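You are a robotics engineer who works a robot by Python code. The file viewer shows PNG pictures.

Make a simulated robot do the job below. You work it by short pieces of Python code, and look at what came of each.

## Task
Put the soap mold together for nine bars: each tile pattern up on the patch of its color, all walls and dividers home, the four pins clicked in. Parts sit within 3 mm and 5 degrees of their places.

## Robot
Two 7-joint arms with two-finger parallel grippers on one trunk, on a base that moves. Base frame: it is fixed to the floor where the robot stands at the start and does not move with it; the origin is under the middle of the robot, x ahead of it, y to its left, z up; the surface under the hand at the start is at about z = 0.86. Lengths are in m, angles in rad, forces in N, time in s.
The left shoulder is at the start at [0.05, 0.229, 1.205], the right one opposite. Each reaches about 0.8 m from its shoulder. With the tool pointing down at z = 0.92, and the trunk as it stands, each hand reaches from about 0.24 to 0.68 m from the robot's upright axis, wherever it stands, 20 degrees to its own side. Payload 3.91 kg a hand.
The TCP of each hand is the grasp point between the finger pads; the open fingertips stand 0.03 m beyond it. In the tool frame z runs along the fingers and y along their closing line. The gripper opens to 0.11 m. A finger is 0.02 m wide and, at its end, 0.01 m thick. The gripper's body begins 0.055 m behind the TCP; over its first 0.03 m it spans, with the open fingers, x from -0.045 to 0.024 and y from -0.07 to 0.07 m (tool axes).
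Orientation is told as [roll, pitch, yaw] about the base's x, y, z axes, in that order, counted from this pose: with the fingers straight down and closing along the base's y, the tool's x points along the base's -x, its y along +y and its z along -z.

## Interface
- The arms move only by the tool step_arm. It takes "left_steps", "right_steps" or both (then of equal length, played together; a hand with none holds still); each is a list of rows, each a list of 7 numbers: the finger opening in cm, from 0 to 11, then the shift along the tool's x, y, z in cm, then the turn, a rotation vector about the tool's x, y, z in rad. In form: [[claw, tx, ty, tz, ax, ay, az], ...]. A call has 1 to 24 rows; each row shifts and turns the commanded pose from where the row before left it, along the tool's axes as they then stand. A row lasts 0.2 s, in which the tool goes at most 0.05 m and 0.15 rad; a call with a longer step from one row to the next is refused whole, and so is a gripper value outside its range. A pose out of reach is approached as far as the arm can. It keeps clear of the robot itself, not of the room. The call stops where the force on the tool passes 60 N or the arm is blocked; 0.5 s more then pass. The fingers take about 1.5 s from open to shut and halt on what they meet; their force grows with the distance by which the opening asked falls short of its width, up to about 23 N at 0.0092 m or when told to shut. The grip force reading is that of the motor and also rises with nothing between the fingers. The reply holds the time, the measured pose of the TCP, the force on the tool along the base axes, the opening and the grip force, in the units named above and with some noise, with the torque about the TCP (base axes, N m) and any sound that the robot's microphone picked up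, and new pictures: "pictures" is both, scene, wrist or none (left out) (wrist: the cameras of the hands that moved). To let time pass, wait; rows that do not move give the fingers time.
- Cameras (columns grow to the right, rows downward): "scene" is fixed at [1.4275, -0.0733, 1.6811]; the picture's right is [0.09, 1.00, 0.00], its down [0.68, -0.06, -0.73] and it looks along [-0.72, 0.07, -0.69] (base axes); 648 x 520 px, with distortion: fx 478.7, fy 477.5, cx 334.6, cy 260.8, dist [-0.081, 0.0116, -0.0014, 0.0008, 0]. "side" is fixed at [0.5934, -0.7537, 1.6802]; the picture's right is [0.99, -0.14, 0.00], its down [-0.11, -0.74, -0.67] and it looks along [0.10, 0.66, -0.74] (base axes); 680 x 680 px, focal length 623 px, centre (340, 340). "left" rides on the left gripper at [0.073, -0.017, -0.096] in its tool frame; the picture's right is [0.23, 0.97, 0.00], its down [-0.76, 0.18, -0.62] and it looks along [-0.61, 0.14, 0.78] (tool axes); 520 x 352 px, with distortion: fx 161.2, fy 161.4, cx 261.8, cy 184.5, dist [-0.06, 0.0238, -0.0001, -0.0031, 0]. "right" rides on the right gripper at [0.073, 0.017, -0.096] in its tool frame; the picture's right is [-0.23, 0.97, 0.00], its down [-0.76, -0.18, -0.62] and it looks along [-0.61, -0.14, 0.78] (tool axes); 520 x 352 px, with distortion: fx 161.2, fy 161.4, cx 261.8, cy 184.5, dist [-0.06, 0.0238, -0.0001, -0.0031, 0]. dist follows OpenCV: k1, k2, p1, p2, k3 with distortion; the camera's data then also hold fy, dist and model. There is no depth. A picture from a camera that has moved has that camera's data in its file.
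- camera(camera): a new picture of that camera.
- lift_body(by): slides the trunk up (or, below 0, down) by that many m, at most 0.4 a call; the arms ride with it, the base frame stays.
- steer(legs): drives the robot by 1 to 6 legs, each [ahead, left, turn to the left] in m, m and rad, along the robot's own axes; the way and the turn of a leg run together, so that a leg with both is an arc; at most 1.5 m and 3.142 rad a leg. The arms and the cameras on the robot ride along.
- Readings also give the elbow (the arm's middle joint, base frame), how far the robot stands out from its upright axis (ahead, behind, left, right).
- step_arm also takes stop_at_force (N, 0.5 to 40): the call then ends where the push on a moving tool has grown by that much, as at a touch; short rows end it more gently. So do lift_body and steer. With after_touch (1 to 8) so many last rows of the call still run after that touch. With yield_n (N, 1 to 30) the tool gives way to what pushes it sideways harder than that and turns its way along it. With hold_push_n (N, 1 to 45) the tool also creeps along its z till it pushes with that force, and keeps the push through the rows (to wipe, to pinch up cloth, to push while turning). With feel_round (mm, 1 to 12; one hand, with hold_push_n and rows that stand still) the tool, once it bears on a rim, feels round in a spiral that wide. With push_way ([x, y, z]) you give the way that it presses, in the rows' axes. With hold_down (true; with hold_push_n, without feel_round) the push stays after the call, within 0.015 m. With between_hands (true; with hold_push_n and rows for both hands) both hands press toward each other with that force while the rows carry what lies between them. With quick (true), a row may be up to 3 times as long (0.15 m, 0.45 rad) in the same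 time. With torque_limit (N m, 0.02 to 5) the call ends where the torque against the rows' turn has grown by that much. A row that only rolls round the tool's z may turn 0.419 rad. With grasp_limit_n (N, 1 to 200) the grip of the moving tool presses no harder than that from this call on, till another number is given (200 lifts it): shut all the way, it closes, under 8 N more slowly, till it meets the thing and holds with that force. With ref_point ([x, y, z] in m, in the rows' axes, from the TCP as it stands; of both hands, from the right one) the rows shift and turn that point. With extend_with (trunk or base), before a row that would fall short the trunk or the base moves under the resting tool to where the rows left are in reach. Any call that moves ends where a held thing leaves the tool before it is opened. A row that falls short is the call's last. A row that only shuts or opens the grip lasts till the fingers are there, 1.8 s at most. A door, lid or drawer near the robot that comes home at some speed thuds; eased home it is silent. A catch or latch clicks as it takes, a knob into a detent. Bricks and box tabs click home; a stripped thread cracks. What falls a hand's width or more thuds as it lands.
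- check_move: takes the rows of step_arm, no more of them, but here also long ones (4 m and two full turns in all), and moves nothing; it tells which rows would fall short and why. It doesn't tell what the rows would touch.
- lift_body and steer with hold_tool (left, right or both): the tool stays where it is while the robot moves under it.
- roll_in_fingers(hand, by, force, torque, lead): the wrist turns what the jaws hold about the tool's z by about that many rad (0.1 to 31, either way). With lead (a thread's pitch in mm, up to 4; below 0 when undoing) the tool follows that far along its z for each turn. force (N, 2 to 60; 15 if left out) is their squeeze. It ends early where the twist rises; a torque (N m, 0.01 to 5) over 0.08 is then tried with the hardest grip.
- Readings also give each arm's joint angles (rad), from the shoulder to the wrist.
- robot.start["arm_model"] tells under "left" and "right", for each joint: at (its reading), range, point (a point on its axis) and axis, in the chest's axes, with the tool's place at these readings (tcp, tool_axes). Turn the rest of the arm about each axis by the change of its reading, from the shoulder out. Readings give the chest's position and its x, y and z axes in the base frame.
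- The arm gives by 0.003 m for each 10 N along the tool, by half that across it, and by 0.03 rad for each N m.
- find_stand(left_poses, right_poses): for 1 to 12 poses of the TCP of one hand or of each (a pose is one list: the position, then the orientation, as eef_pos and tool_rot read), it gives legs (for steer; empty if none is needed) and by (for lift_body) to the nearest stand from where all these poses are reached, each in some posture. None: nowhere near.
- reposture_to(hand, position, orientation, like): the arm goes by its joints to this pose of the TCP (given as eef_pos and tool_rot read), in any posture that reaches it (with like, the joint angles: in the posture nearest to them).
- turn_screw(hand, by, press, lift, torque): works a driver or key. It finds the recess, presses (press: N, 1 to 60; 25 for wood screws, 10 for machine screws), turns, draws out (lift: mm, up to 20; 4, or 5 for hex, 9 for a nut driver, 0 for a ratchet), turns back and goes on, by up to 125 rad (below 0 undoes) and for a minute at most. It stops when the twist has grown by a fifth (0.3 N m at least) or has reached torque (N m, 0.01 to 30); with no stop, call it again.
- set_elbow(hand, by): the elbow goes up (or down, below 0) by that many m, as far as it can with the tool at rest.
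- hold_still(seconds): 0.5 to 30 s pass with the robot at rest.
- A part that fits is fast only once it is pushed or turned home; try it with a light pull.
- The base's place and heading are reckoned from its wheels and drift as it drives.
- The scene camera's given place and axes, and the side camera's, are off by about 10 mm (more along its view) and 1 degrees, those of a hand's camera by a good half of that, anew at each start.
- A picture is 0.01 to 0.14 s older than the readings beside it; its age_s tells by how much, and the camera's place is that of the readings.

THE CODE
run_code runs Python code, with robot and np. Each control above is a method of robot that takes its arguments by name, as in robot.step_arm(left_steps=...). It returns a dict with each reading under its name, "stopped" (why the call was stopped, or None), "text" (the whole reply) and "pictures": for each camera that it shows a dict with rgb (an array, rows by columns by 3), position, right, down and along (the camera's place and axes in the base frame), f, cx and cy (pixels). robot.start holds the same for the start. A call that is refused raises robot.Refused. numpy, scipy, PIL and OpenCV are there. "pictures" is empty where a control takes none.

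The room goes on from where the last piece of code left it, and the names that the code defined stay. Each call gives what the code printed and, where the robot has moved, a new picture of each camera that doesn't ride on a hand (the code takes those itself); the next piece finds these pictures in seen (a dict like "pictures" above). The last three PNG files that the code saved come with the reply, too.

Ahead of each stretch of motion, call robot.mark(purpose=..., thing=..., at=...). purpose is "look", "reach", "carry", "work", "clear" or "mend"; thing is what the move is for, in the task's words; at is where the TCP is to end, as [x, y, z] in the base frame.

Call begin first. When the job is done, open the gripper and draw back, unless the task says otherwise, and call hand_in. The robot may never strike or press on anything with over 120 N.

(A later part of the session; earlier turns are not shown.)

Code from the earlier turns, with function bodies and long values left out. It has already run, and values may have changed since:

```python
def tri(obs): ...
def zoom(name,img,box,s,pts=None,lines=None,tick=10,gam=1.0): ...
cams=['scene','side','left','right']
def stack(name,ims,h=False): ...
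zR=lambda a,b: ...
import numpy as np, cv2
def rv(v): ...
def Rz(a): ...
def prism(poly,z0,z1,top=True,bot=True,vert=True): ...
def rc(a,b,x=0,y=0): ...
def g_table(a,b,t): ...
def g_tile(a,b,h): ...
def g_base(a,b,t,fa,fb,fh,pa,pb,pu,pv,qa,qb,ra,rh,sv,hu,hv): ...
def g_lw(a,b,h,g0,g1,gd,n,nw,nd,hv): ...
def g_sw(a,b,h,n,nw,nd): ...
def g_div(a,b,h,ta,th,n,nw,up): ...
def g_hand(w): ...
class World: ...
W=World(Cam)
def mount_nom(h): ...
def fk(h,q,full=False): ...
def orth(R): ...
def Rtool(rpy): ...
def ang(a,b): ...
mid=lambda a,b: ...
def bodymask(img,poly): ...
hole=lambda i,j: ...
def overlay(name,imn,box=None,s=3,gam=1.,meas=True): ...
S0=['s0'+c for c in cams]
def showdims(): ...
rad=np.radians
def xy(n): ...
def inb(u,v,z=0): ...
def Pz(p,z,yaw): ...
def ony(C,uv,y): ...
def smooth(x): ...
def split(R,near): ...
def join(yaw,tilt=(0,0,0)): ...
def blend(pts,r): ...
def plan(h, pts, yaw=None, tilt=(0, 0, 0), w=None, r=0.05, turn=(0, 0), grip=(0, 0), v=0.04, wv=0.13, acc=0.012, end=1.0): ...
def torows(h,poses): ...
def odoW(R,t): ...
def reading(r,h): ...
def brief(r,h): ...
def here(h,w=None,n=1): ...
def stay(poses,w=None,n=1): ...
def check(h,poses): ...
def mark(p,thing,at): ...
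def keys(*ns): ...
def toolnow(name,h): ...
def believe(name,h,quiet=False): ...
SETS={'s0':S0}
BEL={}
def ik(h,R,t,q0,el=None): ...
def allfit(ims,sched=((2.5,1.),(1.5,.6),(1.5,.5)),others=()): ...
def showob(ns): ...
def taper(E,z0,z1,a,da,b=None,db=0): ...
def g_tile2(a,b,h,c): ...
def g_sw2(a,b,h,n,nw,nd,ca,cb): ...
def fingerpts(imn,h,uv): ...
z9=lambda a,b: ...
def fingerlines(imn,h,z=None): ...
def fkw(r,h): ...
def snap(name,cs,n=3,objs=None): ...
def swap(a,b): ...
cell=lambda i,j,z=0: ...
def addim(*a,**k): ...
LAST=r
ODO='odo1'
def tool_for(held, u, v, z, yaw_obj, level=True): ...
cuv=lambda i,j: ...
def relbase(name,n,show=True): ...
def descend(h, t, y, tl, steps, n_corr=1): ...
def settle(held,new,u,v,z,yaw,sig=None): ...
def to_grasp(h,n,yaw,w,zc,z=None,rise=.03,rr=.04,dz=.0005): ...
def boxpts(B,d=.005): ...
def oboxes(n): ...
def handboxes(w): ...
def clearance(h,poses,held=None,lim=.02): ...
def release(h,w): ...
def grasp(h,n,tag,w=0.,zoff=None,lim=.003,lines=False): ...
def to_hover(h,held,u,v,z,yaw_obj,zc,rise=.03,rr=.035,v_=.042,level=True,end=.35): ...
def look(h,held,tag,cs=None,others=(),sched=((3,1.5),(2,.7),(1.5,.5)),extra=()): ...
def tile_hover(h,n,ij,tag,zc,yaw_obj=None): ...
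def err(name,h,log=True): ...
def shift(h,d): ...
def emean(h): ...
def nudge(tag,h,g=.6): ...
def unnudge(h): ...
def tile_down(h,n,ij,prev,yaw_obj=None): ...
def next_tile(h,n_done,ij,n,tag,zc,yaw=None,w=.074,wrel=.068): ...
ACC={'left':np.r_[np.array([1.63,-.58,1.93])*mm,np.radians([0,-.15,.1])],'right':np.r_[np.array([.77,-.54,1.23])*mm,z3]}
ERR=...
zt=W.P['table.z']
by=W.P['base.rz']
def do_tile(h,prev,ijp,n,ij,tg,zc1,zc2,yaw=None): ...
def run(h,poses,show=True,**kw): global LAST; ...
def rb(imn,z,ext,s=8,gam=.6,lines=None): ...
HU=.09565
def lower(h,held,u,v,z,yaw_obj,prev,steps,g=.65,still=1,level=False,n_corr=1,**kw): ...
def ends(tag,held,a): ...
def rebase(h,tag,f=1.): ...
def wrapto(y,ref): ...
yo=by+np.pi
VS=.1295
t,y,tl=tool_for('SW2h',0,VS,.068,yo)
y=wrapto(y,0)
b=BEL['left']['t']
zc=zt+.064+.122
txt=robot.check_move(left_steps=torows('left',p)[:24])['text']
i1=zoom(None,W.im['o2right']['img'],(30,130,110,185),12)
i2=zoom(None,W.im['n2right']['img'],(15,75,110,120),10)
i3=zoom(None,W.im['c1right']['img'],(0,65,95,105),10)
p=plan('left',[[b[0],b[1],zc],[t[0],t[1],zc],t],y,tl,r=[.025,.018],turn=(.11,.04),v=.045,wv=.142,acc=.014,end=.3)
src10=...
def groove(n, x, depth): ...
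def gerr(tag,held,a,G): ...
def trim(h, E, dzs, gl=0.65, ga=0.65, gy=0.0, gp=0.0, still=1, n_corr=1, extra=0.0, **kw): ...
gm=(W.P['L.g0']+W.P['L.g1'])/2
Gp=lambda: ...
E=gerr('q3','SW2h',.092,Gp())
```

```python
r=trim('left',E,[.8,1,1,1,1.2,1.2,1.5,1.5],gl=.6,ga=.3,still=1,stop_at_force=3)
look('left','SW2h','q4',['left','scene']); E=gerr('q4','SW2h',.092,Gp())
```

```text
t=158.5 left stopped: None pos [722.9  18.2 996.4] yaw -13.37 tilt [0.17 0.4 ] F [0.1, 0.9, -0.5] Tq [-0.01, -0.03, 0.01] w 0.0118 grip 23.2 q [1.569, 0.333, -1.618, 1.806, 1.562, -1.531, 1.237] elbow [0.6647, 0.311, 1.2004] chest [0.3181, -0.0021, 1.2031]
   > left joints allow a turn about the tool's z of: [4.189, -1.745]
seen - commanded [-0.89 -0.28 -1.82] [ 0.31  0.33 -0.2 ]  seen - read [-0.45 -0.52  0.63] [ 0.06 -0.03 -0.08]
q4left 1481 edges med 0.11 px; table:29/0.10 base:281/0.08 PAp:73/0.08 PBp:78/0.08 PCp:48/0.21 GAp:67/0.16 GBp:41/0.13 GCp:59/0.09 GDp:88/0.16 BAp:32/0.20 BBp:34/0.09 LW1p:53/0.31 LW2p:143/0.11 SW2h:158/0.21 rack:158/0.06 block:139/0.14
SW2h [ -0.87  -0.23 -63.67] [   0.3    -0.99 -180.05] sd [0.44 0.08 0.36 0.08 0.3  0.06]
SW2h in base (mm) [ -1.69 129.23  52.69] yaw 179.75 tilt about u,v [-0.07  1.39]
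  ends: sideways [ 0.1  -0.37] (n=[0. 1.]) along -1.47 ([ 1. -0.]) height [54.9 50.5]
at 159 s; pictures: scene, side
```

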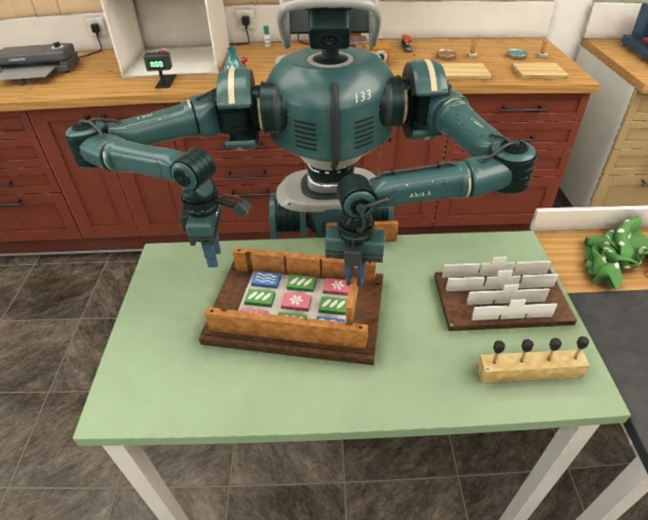

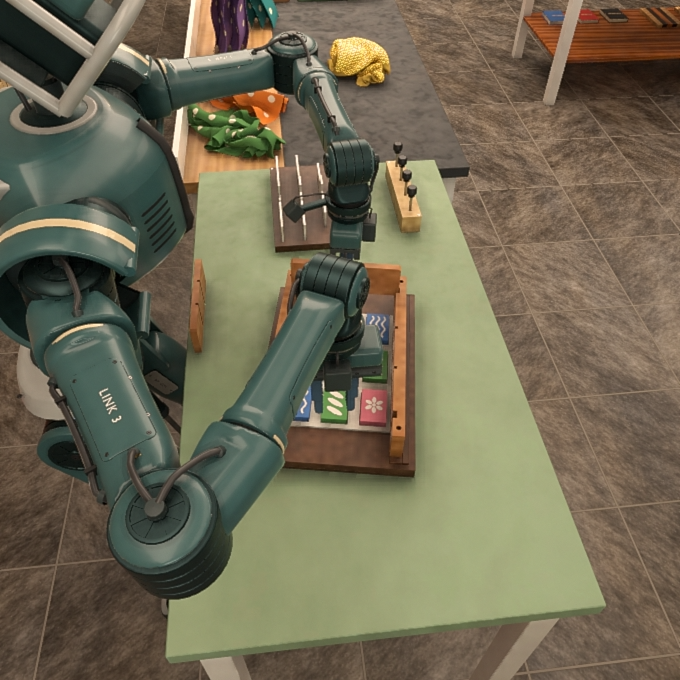

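```python
W.fit(SETS['q4'],keys('q4.left','SW2h'),((1.5,.5),),others=SETS['q2']+SETS['q3']); E=gerr('q4','SW2h',.092,Gp())
z=E['z'].mean()*1e3
r=trim('left',E,list(np.array([4,5,5,5,5,5,5,5,4,3,2,1.5,1.2,1,.8])/52.5*(z+.3)),gl=1,ga=.7,gp=.7,extra=.0005,n_corr=8,still=2,stop_at_force=6)
look('left','SW2h','q5',['left','scene'],others=SETS['q2']); E=gerr('q5','SW2h',.092,Gp())
overlay('b.png','q5scene',(300,230,410,360),10)
```

```text
ends: sideways [ 0.11 -0.43] (n=[0. 1.]) along -1.30 ([ 1. -0.]) height [54.8 50.8]
t=162.1 left stopped: None pos [724.2  17.  944.8] yaw -13.37 tilt [ 0.06 -0.69] F [-1.5, -2.9, -0.3] Tq [-0.11, 0.0, 0.02] w 0.0118 grip 22.9 q [1.487, 0.332, -1.696, 1.792, 1.449, -1.438, 1.241] elbow [0.6635, 0.3083, 1.1751] chest [0.3183, -0.0033, 1.2037]
   > left joints allow a turn about the tool's z of: [4.189, -1.745]
seen - commanded [-0.48 -0.29 -1.04] [ 0.19  0.19 -0.12]  seen - read [-0.32  0.85 -0.08] [ 0.07 -0.03  0.01]
q5left 1407 edges med 0.12 px; table:23/0.11 base:310/0.11 PAp:70/0.10 PBp:117/0.11 PCp:64/0.19 GAp:77/0.17 GBp:76/0.08 GCp:69/0.19 GDp:44/0.44 BBp:36/0.11 LW1p:66/0.14 LW2p:35/0.10 SW2h:142/0.18 rack:149/0.04 block:129/0.16
SW2h [ -0.35  -0.09 -62.59] [ 1.3000e-01 -2.4000e-01 -1.8003e+02] sd [0.21 0.07 0.2  0.07 0.14 0.04]
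SW2h in base (mm) [  1.27 130.01   1.45] yaw 179.85 tilt about u,v [ 0.01 -0.38]
  ends: sideways [0.72 0.59] (n=[0. 1.]) along 1.48 ([ 1. -0.]) height [0.8 2.1]
at 162 s; pictures: scene, side, b.png
```

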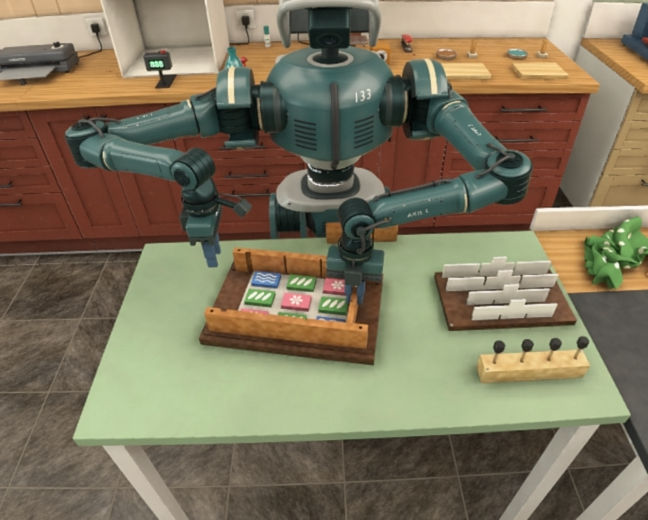

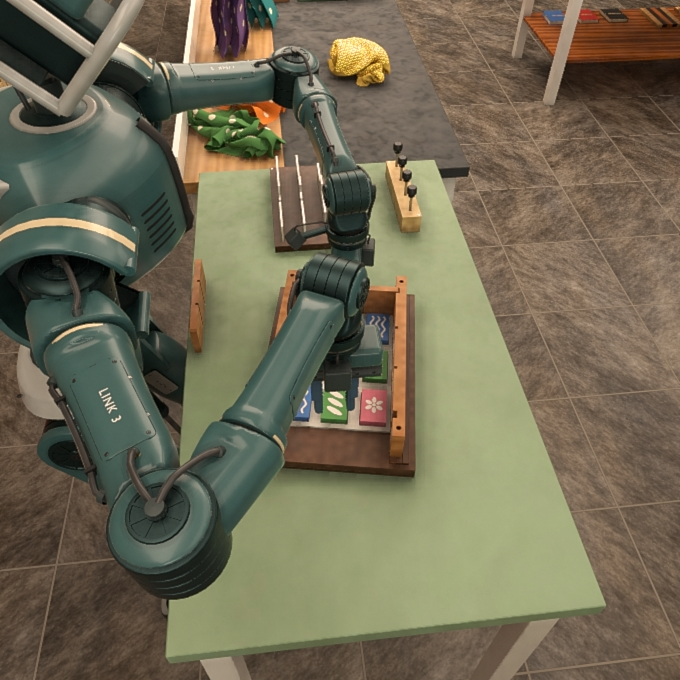

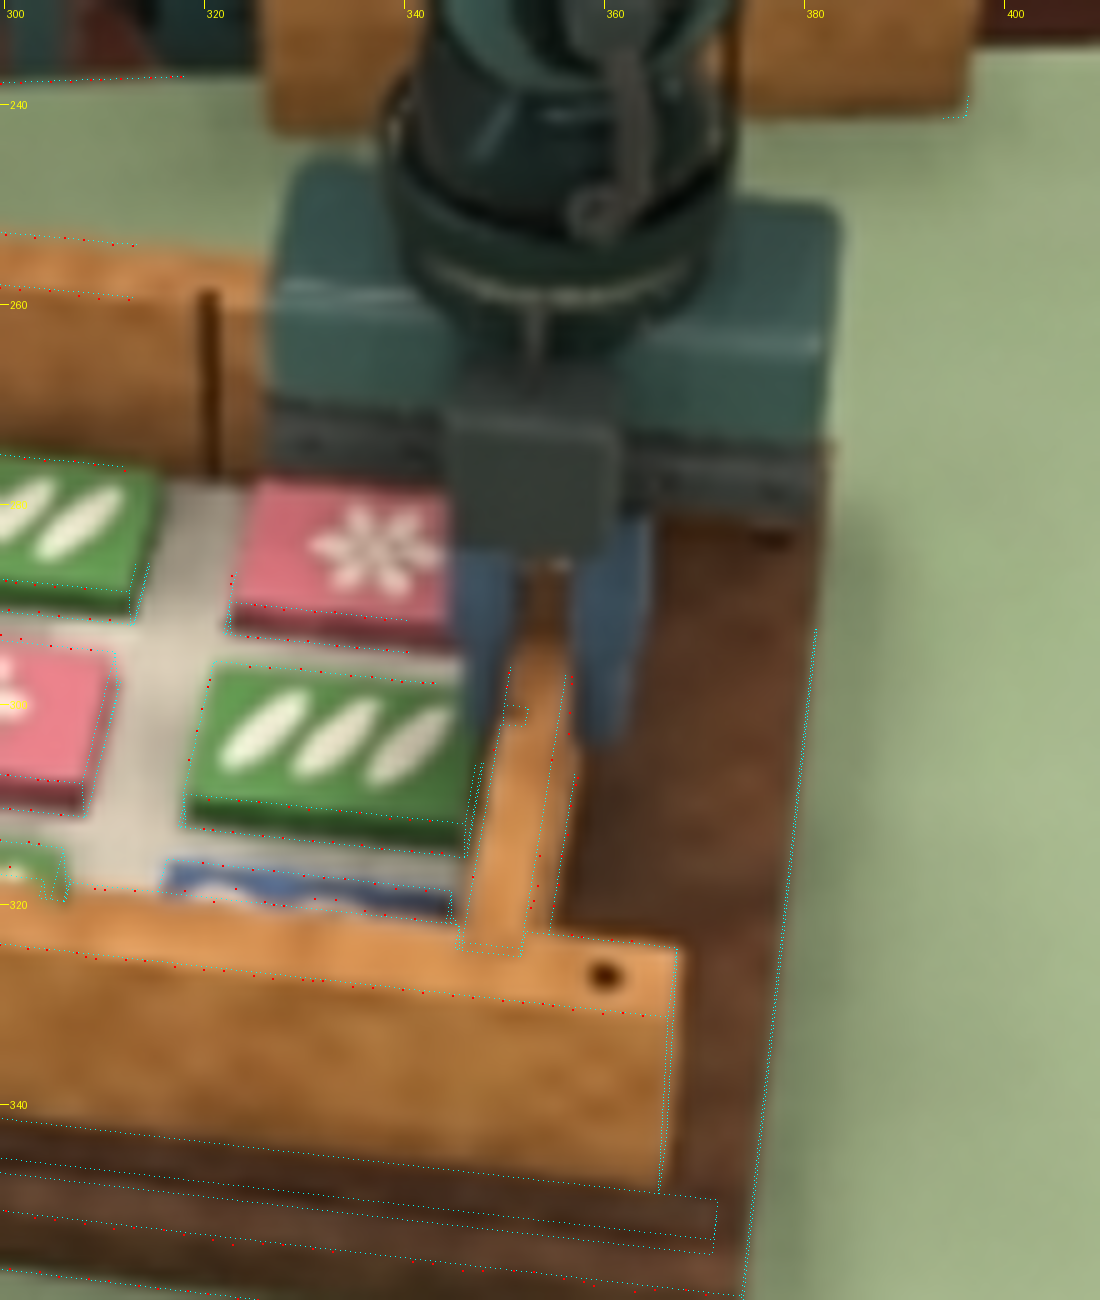

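```python
r=trim('left',E,[.4,.5,.6,.5],gl=.3,ga=.8,gp=.7,n_corr=2,still=2,stop_at_force=8)
s=snap('q6',['left']); W.fit(s,keys('q6.left')); err('q6','left',False); relbase('q6','SW2h'); E=gerr('q6','SW2h',.092,Gp())
```

```text
t=163.5 left stopped: None pos [724.2  18.8 944.2] yaw -13.25 tilt [ 0.11 -0.11] F [1.2, -0.8, 1.9] Tq [0.05, 0.21, 0.01] w 0.0118 grip 22.6 q [1.484, 0.332, -1.696, 1.789, 1.452, -1.44, 1.239] elbow [0.6667, 0.309, 1.1765] chest [0.3183, -0.0032, 1.2037]
   > left joints allow a turn about the tool's z of: [4.189, -1.745]
seen - commanded [ 0.12  0.22 -0.48] [ 0.21  0.35 -0.08]  seen - read [-0.77 -0.29 -0.74] [-0.07 -0.03 -0.02]
SW2h in base (mm) [8.0000e-02 1.3042e+02 1.0000e-02] yaw 179.89 tilt about u,v [-0.01  0.05]
  ends: sideways [1.07 1.06] (n=[0. 1.]) along 0.29 ([ 1. -0.]) height [ 0.1 -0.1]
at 164 s; pictures: scene, side
```

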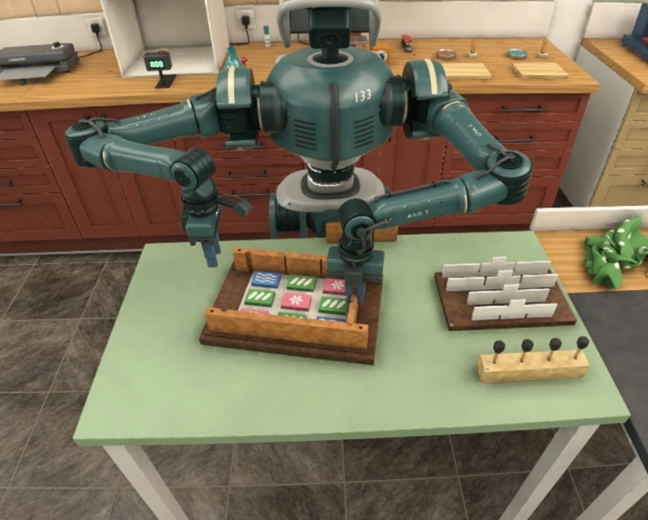

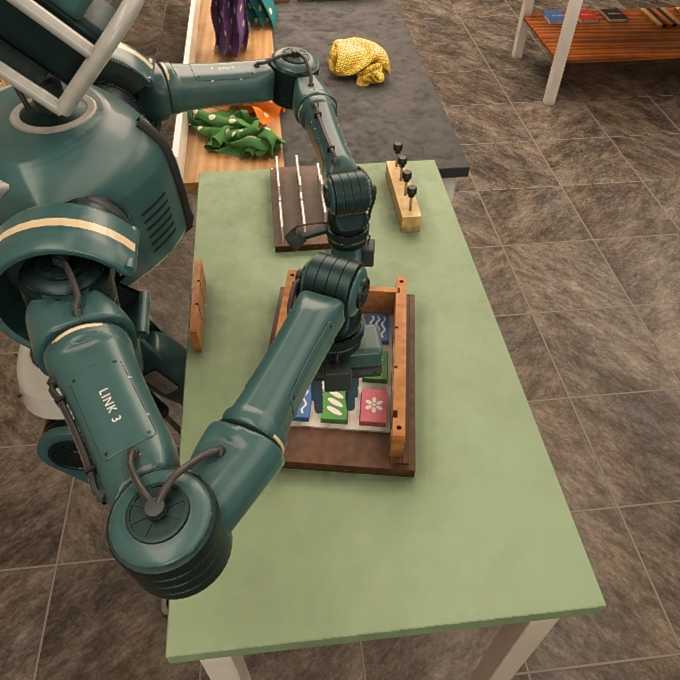

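```python
mark('clear','short wall',[.70,.28,1.03])
release('left',.026); settle('SW2h','SW2p',.0001,.1303,0,np.pi,sig=[.0015,.0015,.0002,.001,.0005,.01])
b=BEL['left']['t']
p=plan('left',[[b[0],b[1],1.02],[.70,.28,1.03]],rad(-72),w=.02,r=.03,turn=(.05,0),grip=(.06,0),v=.04)
c=clearance('left',p,lim=.015); r=run('left',stay(p))
s=snap('r0',['left','side','scene']); W.fit(s,keys('r0.left','LW1p','LW2p','SW2p')); showob(['LW1p','LW2p','SW2p']); err('r0','left')
Cn,Co,Cp=[W.cam(W.im[n]) for n in('n2right','o2right','r0scene')]
print('pelvis screw',tri([(Cn,(127.3,231.3)),(Co,(32.8,245.5))]).round(3),'corner',tri([(Cn,(137.5,230)),(Co,(57,247))]).round(3))
overlay('a.png','r0left',None,3)
def body(x,y,hd): return Rz(hd),np.array([x,y,1.2055])
q0=np.array([1.45,.5,-1.7,1.6,1.5,-1.4,0])
for stnd in[(.30,-.04,rad(-20)),(.305,-.05,rad(-15))]:
    Rs,ts=body(*stnd); print(stnd)
    for n,pp,yw in[('D1',[*xy('D1'),.925],-92),('D4',[*xy('D4'),.925],-92),('dl',inb(-.03,0,.07),-103),('dl2',inb(.03,0,.13),-103),('ds',inb(0,-.042,.07),-13),('pin1',[*xy('pin1'),.96],-3),('pin4',[*xy('pin4'),.96],-3),('h00',inb(-HU,-.153,.1),-60),('h10',inb(HU,-.153,.1),-60),('h10up',inb(HU,-.153,.18),-60),('h01',inb(-HU,.153,.1),-13)]:
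        q,e,pts=ik('left',Rs.T@join(rad(yw)),Rs.T@(np.array(pp)-ts),q0,el=-.03); print('  ',n,q.round(2),round(e,4),(Rs@pts[3]+ts).round(2))
```

```text
clearance (row:mm): {'hand-SW2p': '0:7 1:7 2:13'}
t=167.1 left stopped: None pos [ 699.5  281.2 1028.7] yaw -71.81 tilt [0.11 0.17] F [-0.7, -0.8, 0.3] Tq [0.0, -0.01, 0.01] w 0.0206 grip 0.0 q [1.581, 1.194, -1.548, 2.138, 1.588, -1.6, -0.311] elbow [0.5006, 0.5103, 1.2121] chest [0.318, -0.0025, 1.2078]
   > left joints allow a turn about the tool's z of: [2.618, -3.316]
LW1p [-95.87   0.14  -0.  ] [ -0.     0.   -89.93] sd [0.22 0.23 0.18 0.03 0.03 0.08]
LW2p [ 9.576e+01 -1.500e-01  7.000e-02] [ 0.000e+00 -1.000e-02  9.003e+01] sd [0.09 0.14 0.12 0.03 0.03 0.04]
SW2p [1.0000e-01 1.3019e+02 6.0000e-02] [  0.     0.   180.17] sd [1.5  0.16 0.18 0.06 0.03 0.16]
seen - commanded [-0.05  0.61 -1.74] [ 0.26 -0.01  0.18]  seen - read [ 0.5  -0.51 -0.26] [ 0.03 -0.02 -0.  ]
pelvis screw [ 0.344 -0.117  0.908] corner [ 0.316 -0.143  0.886]
(0.3, -0.04, np.float64(-0.3490658503988659))
   D1 [ 1.7   2.21 -1.97  2.21  1.33 -1.38 -1.21] 0.0 [0.36 0.46 1.18]
   D4 [ 1.99  1.78 -2.2   1.8   1.44 -1.38 -1.19] 0.0 [0.49 0.46 1.18]
   dl [ 1.47  0.51 -1.68  2.02  1.42 -1.46  0.07] 0.0 [0.73 0.19 1.18]
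   dl2 [ 1.46  0.5  -1.45  1.83  1.49 -1.66 -0.12] 0.0 [0.73 0.18 1.18]
   ds [ 1.48  0.37 -1.67  1.82  1.45 -1.46  1.58] 0.0 [0.73 0.15 1.18]
   pin1 [ 1.26  1.27 -1.34  1.41  1.49 -1.49  0.43] 0.0 [0.63 0.39 1.18]
   pin4 [ 1.16  1.33 -1.2   0.97  1.51 -1.49 -0.08] 0.0 [0.61 0.41 1.18]
   h00 [ 1.48 -0.01 -1.6   1.76  1.47 -1.56  1.08] 0.0 [0.71 0.03 1.18]
   h10 [ 1.47 -0.06 -1.53  1.06  1.46 -1.56  0.42] 0.0 [0.7  0.02 1.18]
   h10up [ 1.45 -0.1  -1.19  1.06  1.26 -1.84  0.39] 0.0 [0.69 0.01 1.18]
   h01 [ 1.36  1.13 -1.51  2.49  1.42 -1.56  1.48] 0.0 [0.66 0.36 1.18]
(0.305, -0.05, np.float64(-0.2617993877991494))
   D1 [ 1.73  2.08 -2.    2.18  1.34 -1.38 -1.2 ] 0.0 [0.36 0.46 1.18]
   D4 [ 2.32  1.65 -2.57  1.75  1.47 -1.34 -1.2 ] 0.0 [0.5  0.46 1.18]
   dl [ 1.47  0.43 -1.69  1.98  1.43 -1.46  0.03] 0.0 [0.72 0.19 1.18]
   dl2 [ 1.46  0.41 -1.46  1.79  1.49 -1.66 -0.17] 0.0 [0.72 0.18 1.18]
   ds [ 1.48  0.29 -1.68  1.78  1.46 -1.46  1.54] 0.0 [0.72 0.15 1.18]
   pin1 [ 1.34  1.14 -1.43  1.34  1.49 -1.49  0.4 ] 0.0 [0.62 0.39 1.18]
   pin4 [ 1.31  1.2  -1.35  0.88  1.51 -1.49 -0.12] 0.0 [0.61 0.4  1.18]
   h00 [ 1.48 -0.08 -1.61  1.74  1.47 -1.56  1.04] 0.0 [0.7  0.04 1.18]
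   h10 [ 1.47 -0.16 -1.53  1.    1.46 -1.56  0.37] 0.0 [0.69 0.01 1.18]
   h10up [ 1.45 -0.2  -1.18  1.    1.23 -1.85  0.34] 0.0 [0.68 0.   1.18]
   h01 [ 1.39  1.04 -1.53  2.45  1.42 -1.56  1.44] 0.0 [0.64 0.36 1.18]
at 167 s; pictures: scene, side, a.png
```

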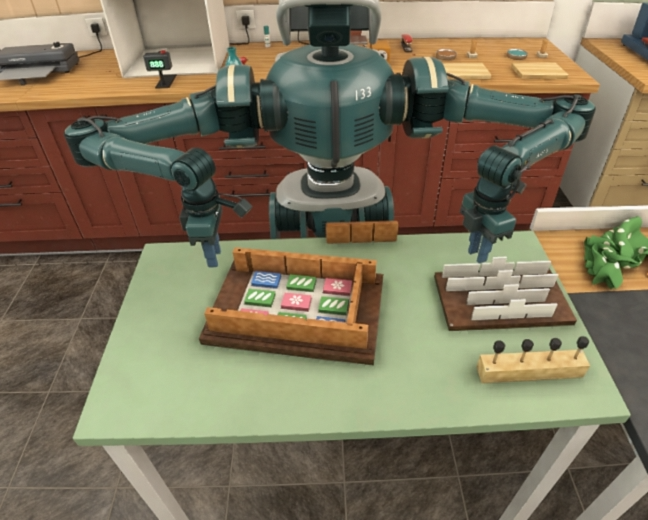

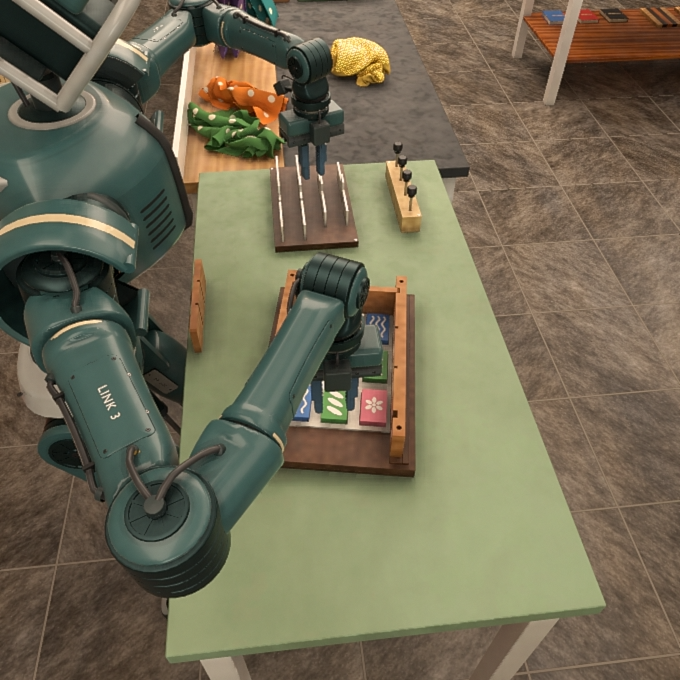

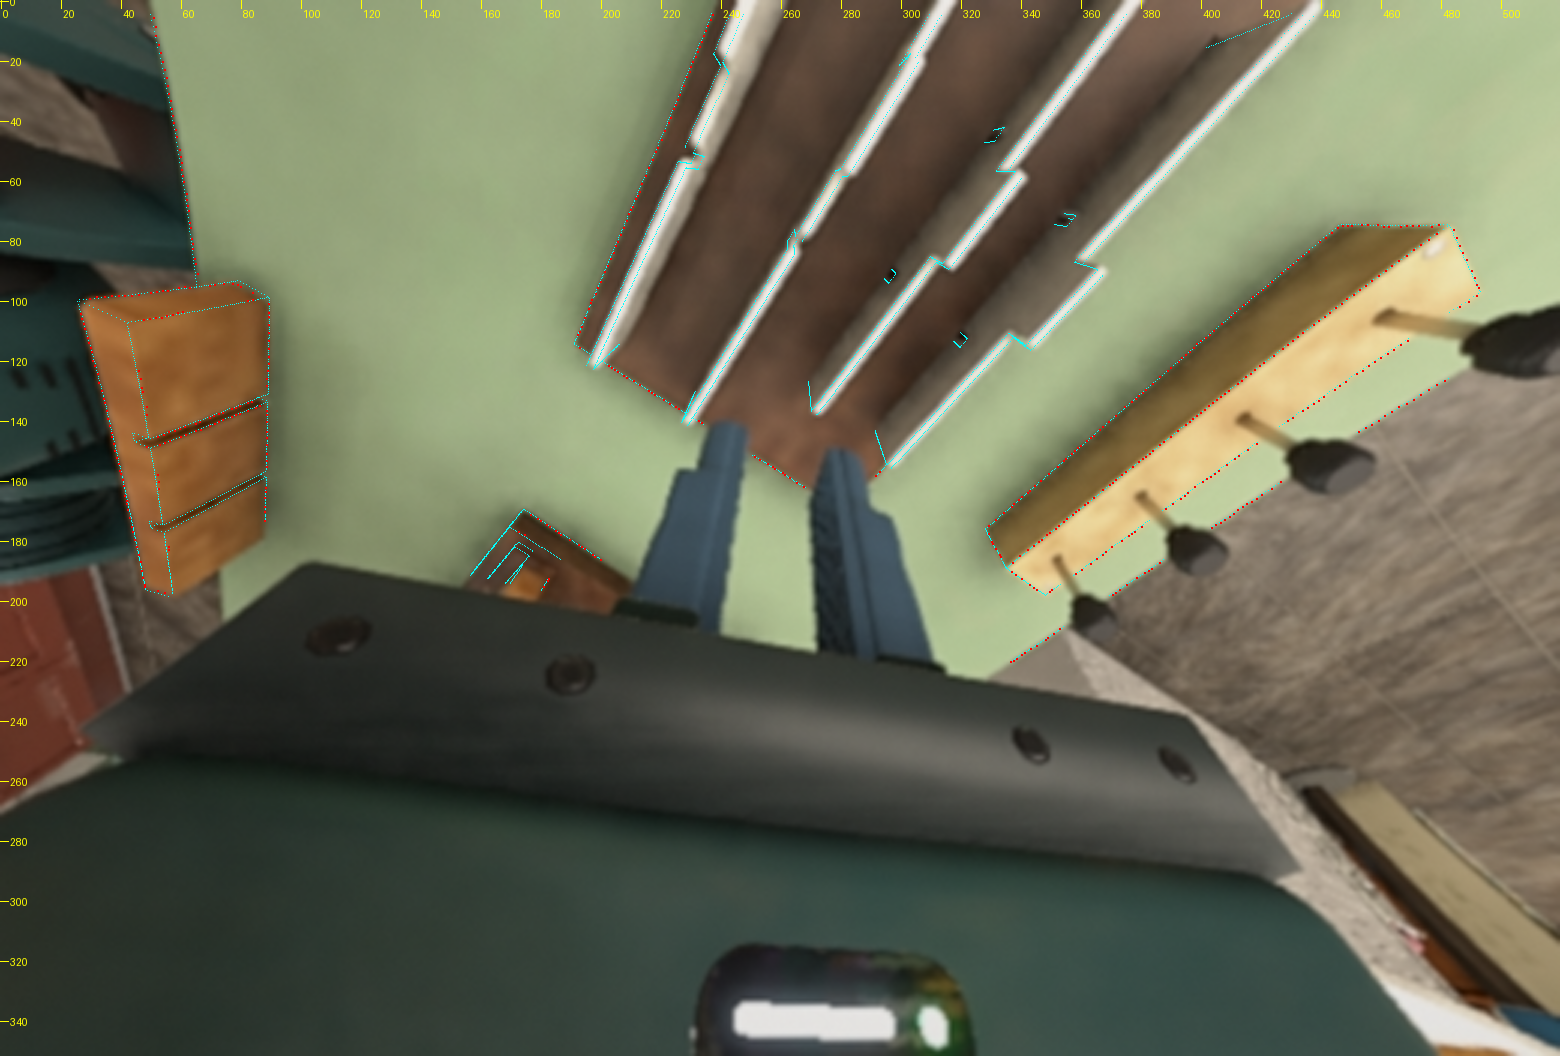

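```python
def newstand(name,tag,legs,cs=('left','right','side','scene')):
    global LAST,ODO
    old=ODO; r=robot.steer(legs=legs); LAST=r; print(r['stopped'],r['robot x, y, heading'],r['chest position'],r['stands out'])
    for l in r['text'].split('\n'):
        if not l.startswith(('t:','left_','right_','trunk','robot x','stands','chest')): print('   >',l)
    W.six(name,W.v(old),[.008,.008,0,0,0,.015]); ODO=name
    s=snap(tag,list(cs)); W.fit(s,keys(name,tag+'.left',tag+'.right'),((9,5.),(6,3),(4,2),(2.5,1),(1.5,.5)))
    for n in s:
        if n.endswith(('left','right')): W.report(n)
    showob([name,tag+'.left',tag+'.right'])
    for h in('left','right'):
        R,t=toolnow(tag,h); BEL[h].update(R=R,t=t,yaw=split(R,BEL[h]['yaw']+sum(l[2] for l in legs))[0]); ACC[h]=np.zeros(6); ERR[h]={'0':np.zeros(6)}
mark('reach','short wall',[*xy('SW1'),zt+.064])
newstand('odo2','s1',[[-.14,0,0]])
overlay('a.png','s1right',None,3); overlay('b.png','s1left',None,3)
```

```text
None [0.1793, -0.0015, 0.004] [0.1727, -0.0031, 1.2084] [0.433, 0.295, 0.572, 0.581]
s1left 548 edges med 0.09 px; table:119/0.08 base:8/0.05 SW1:44/0.17 rack:199/0.09 block:178/0.11
s1right 478 edges med 0.13 px; table:125/0.11 base:103/0.13 PAp:24/0.13 GDp:32/0.20 BAp:18/0.06 LW1p:80/0.11 LW2p:96/0.13
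odo2 [8.34 4.34 0.  ] [ 0.    0.   -0.08] sd [0.36 0.53 0.   0.   0.   0.04]
s1.left [-0.75 -0.96  0.53] [-0.02 -0.04 -0.05] sd [0.4  0.37 0.15 0.04 0.03 0.04]
s1.right [0.75 0.96 0.49] [-0.03 -0.03 -0.04] sd [0.4  0.37 0.12 0.03 0.03 0.04]
at 168 s; pictures: scene, side, a.png, b.png
```

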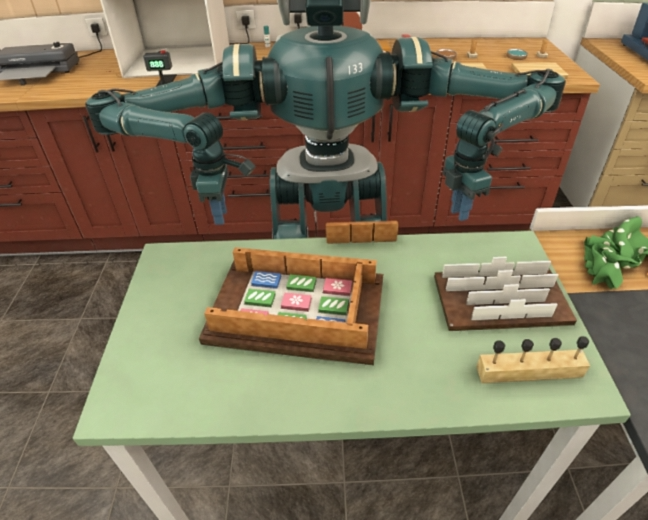

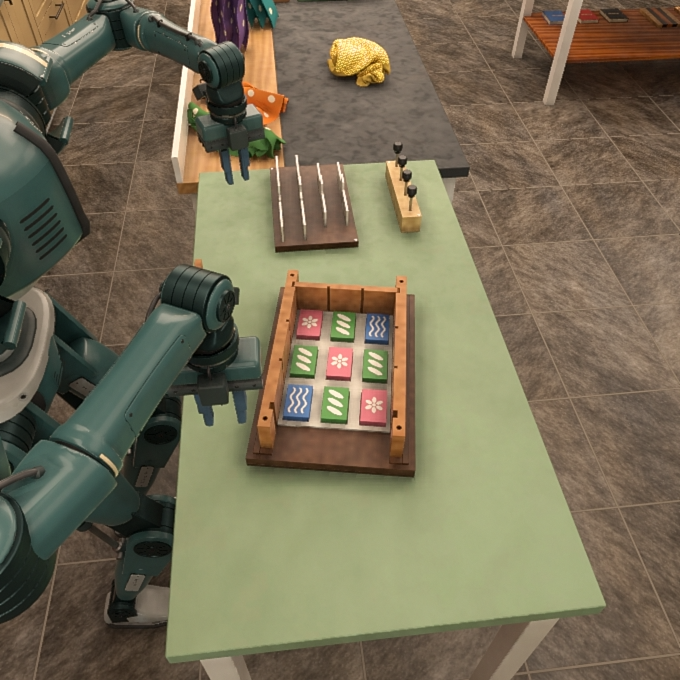

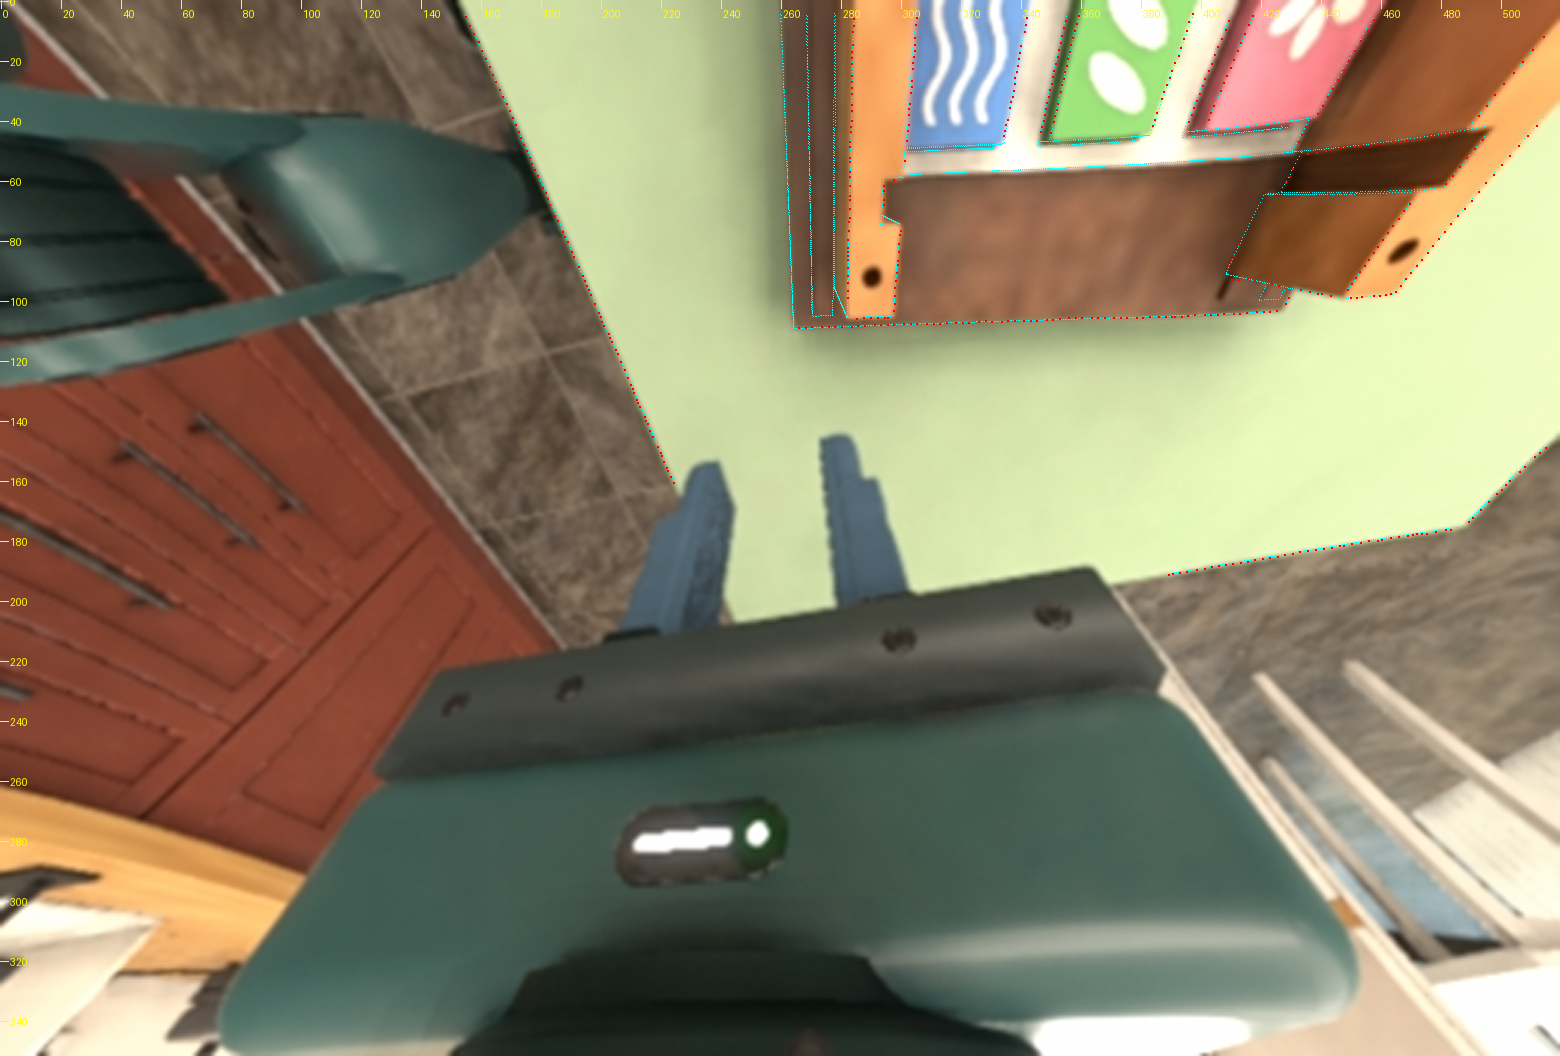

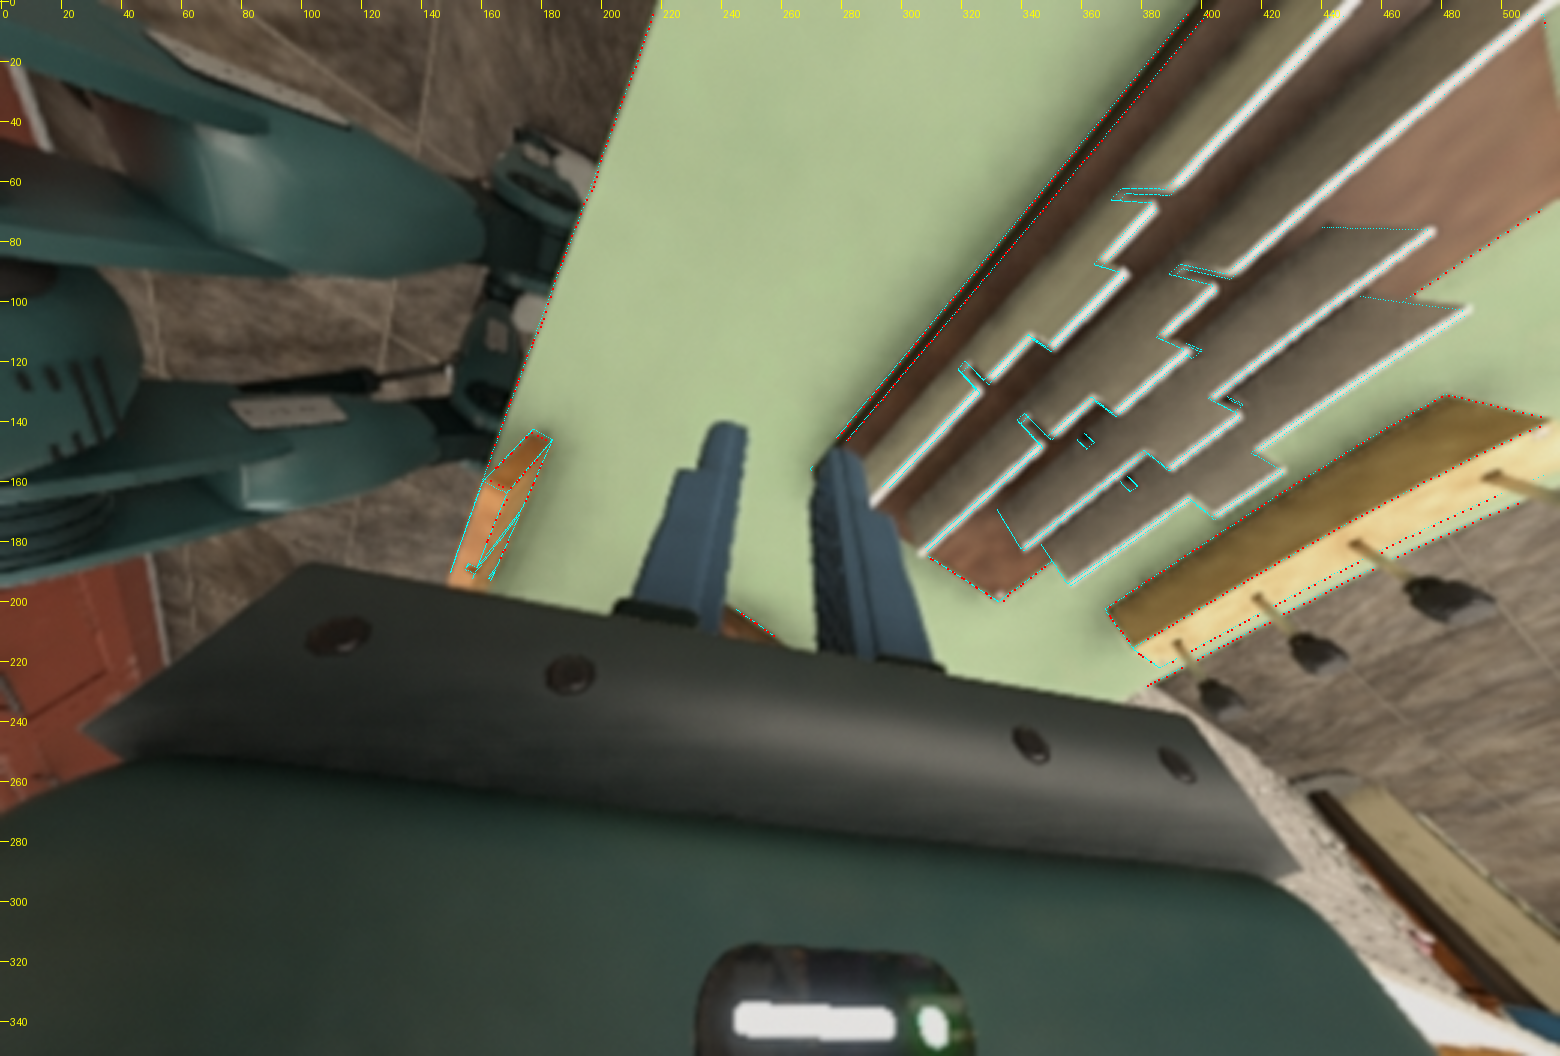

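```python
# the long walls shifted a little when the short wall went in: give them new entries
for n in('LW1p','LW2p'):
    W.add(n[:3]+'q','lw','base',W.v(n),[.0015,.0015,.0002,.0005,.0005,.01]); swap(n,n[:3]+'q')
    for k in('z','rx','ry'): W.prior[n[:3]+'q.'+k]=(0,W.prior[n[:3]+'q.'+k][1])
    for t_ in SETS['r0']+SETS['s1']: W.im[t_]['objs']=[n[:3]+'q' if o==n else o for o in W.im[t_]['objs']]
KEEP=S0+['a1right','b1left','b1right']+['c1left','c1right','c2right','d1right','e1left','f2left','g2left','h1left','i1left','j1right','k1right','l1right','l2right','m1right','n1right']+SETS['n2']+SETS['o2']+SETS['p0']+SETS['q2']+['q1left']+SETS['r0']+SETS['s1']
allfit(KEEP,((1.5,.6),(1.5,.5)))
showdims(); showob(['table','base','odo1','odo2','cam.right','cam.left','LW1q','LW2q','SW2p','SW1','LW1h','LW2h','SW2h']); print([round(W.P['bias.'+c],2) for c in cams])
zt=W.P['table.z']; by=W.P['base.rz']
for h in('left','right'): believe('s1',h,True)
g=np.array([*xy('SW1'),zt+.064])
p=plan('right',[[g[0],g[1],zt+.145],g],W.P['SW1.rz'],w=.028,r=.045,turn=(0,.05),v=.042,end=.5); clearance('right',p,lim=.02); check('right',p)
```

```text
fit 51s
T.a=278.78(0.12) T.b=524.36(0.23) T.t=30.16(0.15) t.a=19.78(0.01) t.b=30.83(0.02) t.h=13.96(0.03) B.a=124.88(0.06) B.b=185.03(0.08) B.t=20.40(0.06) B.fa=85.80(0.04) B.fb=123.41(0.06) B.fh=4.05(0.02) B.pa=20.78(0.02) B.pb=31.76(0.02) B.pu=58.96(0.03) B.pv=84.02(0.04) B.qa=10.93(0.01) B.qb=19.98(0.02) B.ra=105.50(2.00) B.rh=5.00(2.00) B.sv=168.20(2.00) B.hu=95.62(0.14) B.hv=153.22(0.16) L.a=166.82(0.08) L.b=8.89(0.01) L.h=60.09(0.04) L.g0=123.31(0.06) L.g1=136.57(0.07) L.gd=6.47(0.02) L.n=41.98(0.03) L.nw=2.67(0.02) L.nd=5.02(0.03) S.a=92.02(0.07) S.b=5.88(0.02) S.h=60.26(0.05) S.n=29.53(0.05) DL.a=127.81(0.22) DS.a=90.22(0.32) D.b=1.50(0.04) D.h=55.50(0.26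) D.ta=15.82(0.08) D.th=17.94(0.15) D.nw=2.40(0.16) R.a=84.95(0.05) R.b=142.47(0.08) R.h=16.19(0.05) K.a=20.03(0.02) K.b=105.18(0.06) K.h=40.32(0.05) P.h=96.99(1.45) P.c=8.51(1.45) F.x=9.15(0.26) F.z=29.35(0.53) t.c=0.12(0.02) S.ca=-0.29(0.12) S.cb=0.08(0.04)
table [718.27   3.18 858.64] [ 0.   0.  -2.5] sd [0.32 0.34 0.39 0.   0.   0.04]
base [ 692.92 -108.1   880.67] [  0.     0.   -13.26] sd [0.33 0.33 0.39 0.   0.   0.04]
odo1 [6.86 3.62 0.  ] [ 0.    0.   -0.11] sd [0.33 0.42 0.   0.   0.   0.03]
odo2 [7.78 4.14 0.  ] [ 0.   0.  -0.1] sd [0.47 0.67 0.   0.   0.   0.05]
cam.right [  3.32   5.15 -12.02] [ 0.31 -0.58  0.08] sd [0.17 0.14 0.39 0.02 0.02 0.03]
cam.left [-8.18  2.92  3.3 ] [ 0.35 -0.26 -1.41] sd [0.18 0.16 0.39 0.02 0.02 0.03]
LW1q [-9.589e+01  2.000e-02  1.000e-02] [ -0.     0.   -89.98] sd [0.08 0.1  0.1  0.03 0.02 0.03]
LW2q [95.81 -0.19  0.16] [ 0.000e+00 -1.000e-02  9.004e+01] sd [0.08 0.09 0.08 0.03 0.02 0.03]
SW2p [-8.0000e-02  1.3034e+02  8.0000e-02] [ -0.     0.   180.05] sd [0.18 0.11 0.12 0.05 0.03 0.09]
SW1 [463.1   67.01   0.  ] [  0.     0.   -92.77] sd [0.29 0.3  0.   0.   0.   0.04]
LW1h [ -0.24  -0.28 -55.59] [-0.45  0.14 -0.04] sd [0.21 0.18 0.42 0.08 0.09 0.07]
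LW2h [ -1.52  -0.12 -57.24] [2.0000e-01 9.0000e-02 1.7993e+02] sd [0.21 0.16 0.41 0.08 0.07 0.05]
SW2h [-3.800e-01 -2.000e-02 -6.301e+01] [ 2.3000e-01 -3.0000e-02 -1.8013e+02] sd [0.29 0.17 0.46 0.09 0.16 0.07]
[np.float64(0.2), np.float64(0.14), np.float64(0.27), np.float64(0.38)]
clearance (row:mm): {'hand-SW1': '11:9 12:8 13:8 14:8'}
15 rows: every row is in reach
at 168 s; pictures: scene, side
```

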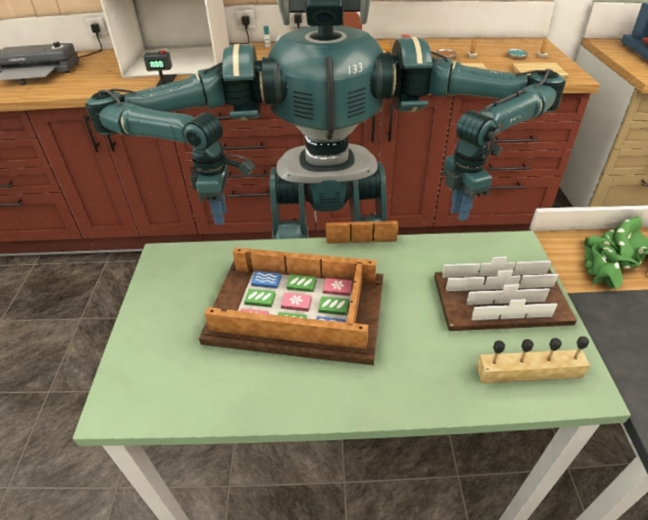

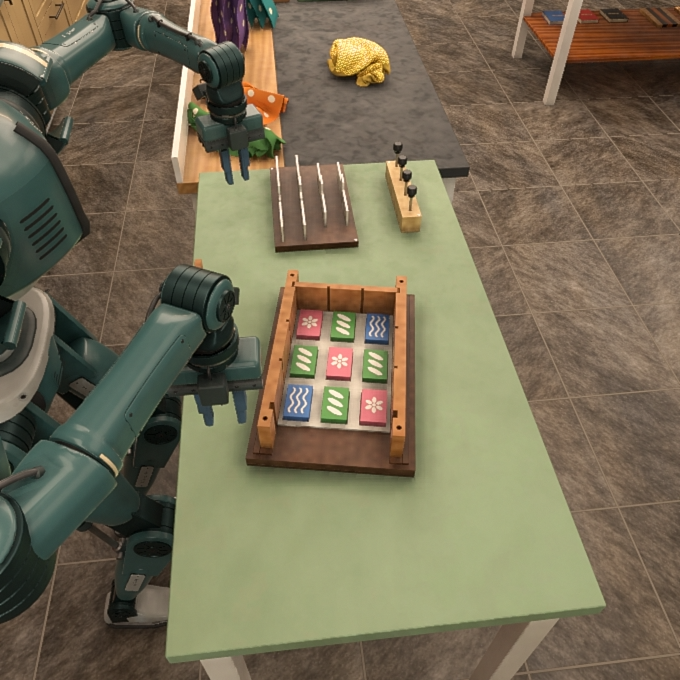

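```python
mark('reach','short wall',g); r=run('right',stay(p))
ok=grasp('right','SW1','t1')
if ok:
    yo=by; Gm=lambda:[groove('LW1q',gm,W.P['L.b']-W.P['L.gd']),groove('LW2q',-gm,W.P['L.b']-W.P['L.gd'])]
    G=Gm(); print(np.array(G)*1e3); c_=(G[0]+G[1])/2
    t,y,tl=tool_for('SW1h',c_[0],c_[1],.0675,yo); y=wrapto(y,0); b=BEL['right']['t']; zc=zt+.064+.122
    unnudge('right')
    p=plan('right',[[b[0],b[1],zc],[t[0],t[1],zc],t],y,tl,r=[.03,.018],turn=(.10,.04),v=.045,wv=.142,acc=.014,end=.25)
    c=clearance('right',p,'SW1h',.025); check('right',p); print(np.degrees(y))
```

```text
t=171.7 right stopped: None pos [464.3  67.7 923.1] yaw -92.64 tilt [ 0.11 -0.17] F [0.4, -0.8, 0.2] Tq [-0.02, 0.01, 0.01] w 0.0289 grip 0.0 q [1.335, 0.051, -1.691, 1.906, -1.836, 1.529, 0.356] elbow [0.5291, -0.2244, 1.1313] chest [0.1768, -0.004, 1.2047]
   > right joints allow a turn about the tool's z of: [2.793, -3.316]
seen - commanded [-0.95  0.25 -0.4 ] [-0.09 -0.01 -0.02]  seen - read [-2.26 -0.54 -0.92] [ 0.08  0.04 -0.11]
t1right 664 edges med 0.18 px; table:15/0.07 base:181/0.12 PAp:37/0.15 PBp:27/0.16 GBp:40/0.22 GCp:12/0.31 GDp:7/0.22 BBp:1/0.18 LW1q:144/0.30 LW2q:91/0.16 SW1:107/0.29 SW2p:2/0.78
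SW1 in hand [  0.1   0.9 -63.6] yaw 0.0
t=172.5 right stopped: None pos [464.5  67.8 923.2] yaw -92.75 tilt [-0.17 -0.11] F [-0.8, -0.3, 1.0] Tq [0.02, 0.0, 0.02] w 0.0115 grip 22.9 q [1.335, 0.051, -1.689, 1.904, -1.833, 1.527, 0.353] elbow [0.5291, -0.2244, 1.1313] chest [0.1768, -0.004, 1.2047]
   > right joints allow a turn about the tool's z of: [2.793, -3.316]
[[-9.34194285e+01 -1.29866047e+02  4.18560813e-04]
 [ 9.34884394e+01 -1.30078763e+02  1.36883871e-01]]
clearance (row:mm): {'held-table': '0:4 1:19', 'held-LW1q': '17:24 18:16 19:10 20:7', 'held-LW2q': '17:24 18:15 19:10 20:7'}
21 rows: every row is in reach
-13.25551605352577
at 173 s; pictures: scene, side
```

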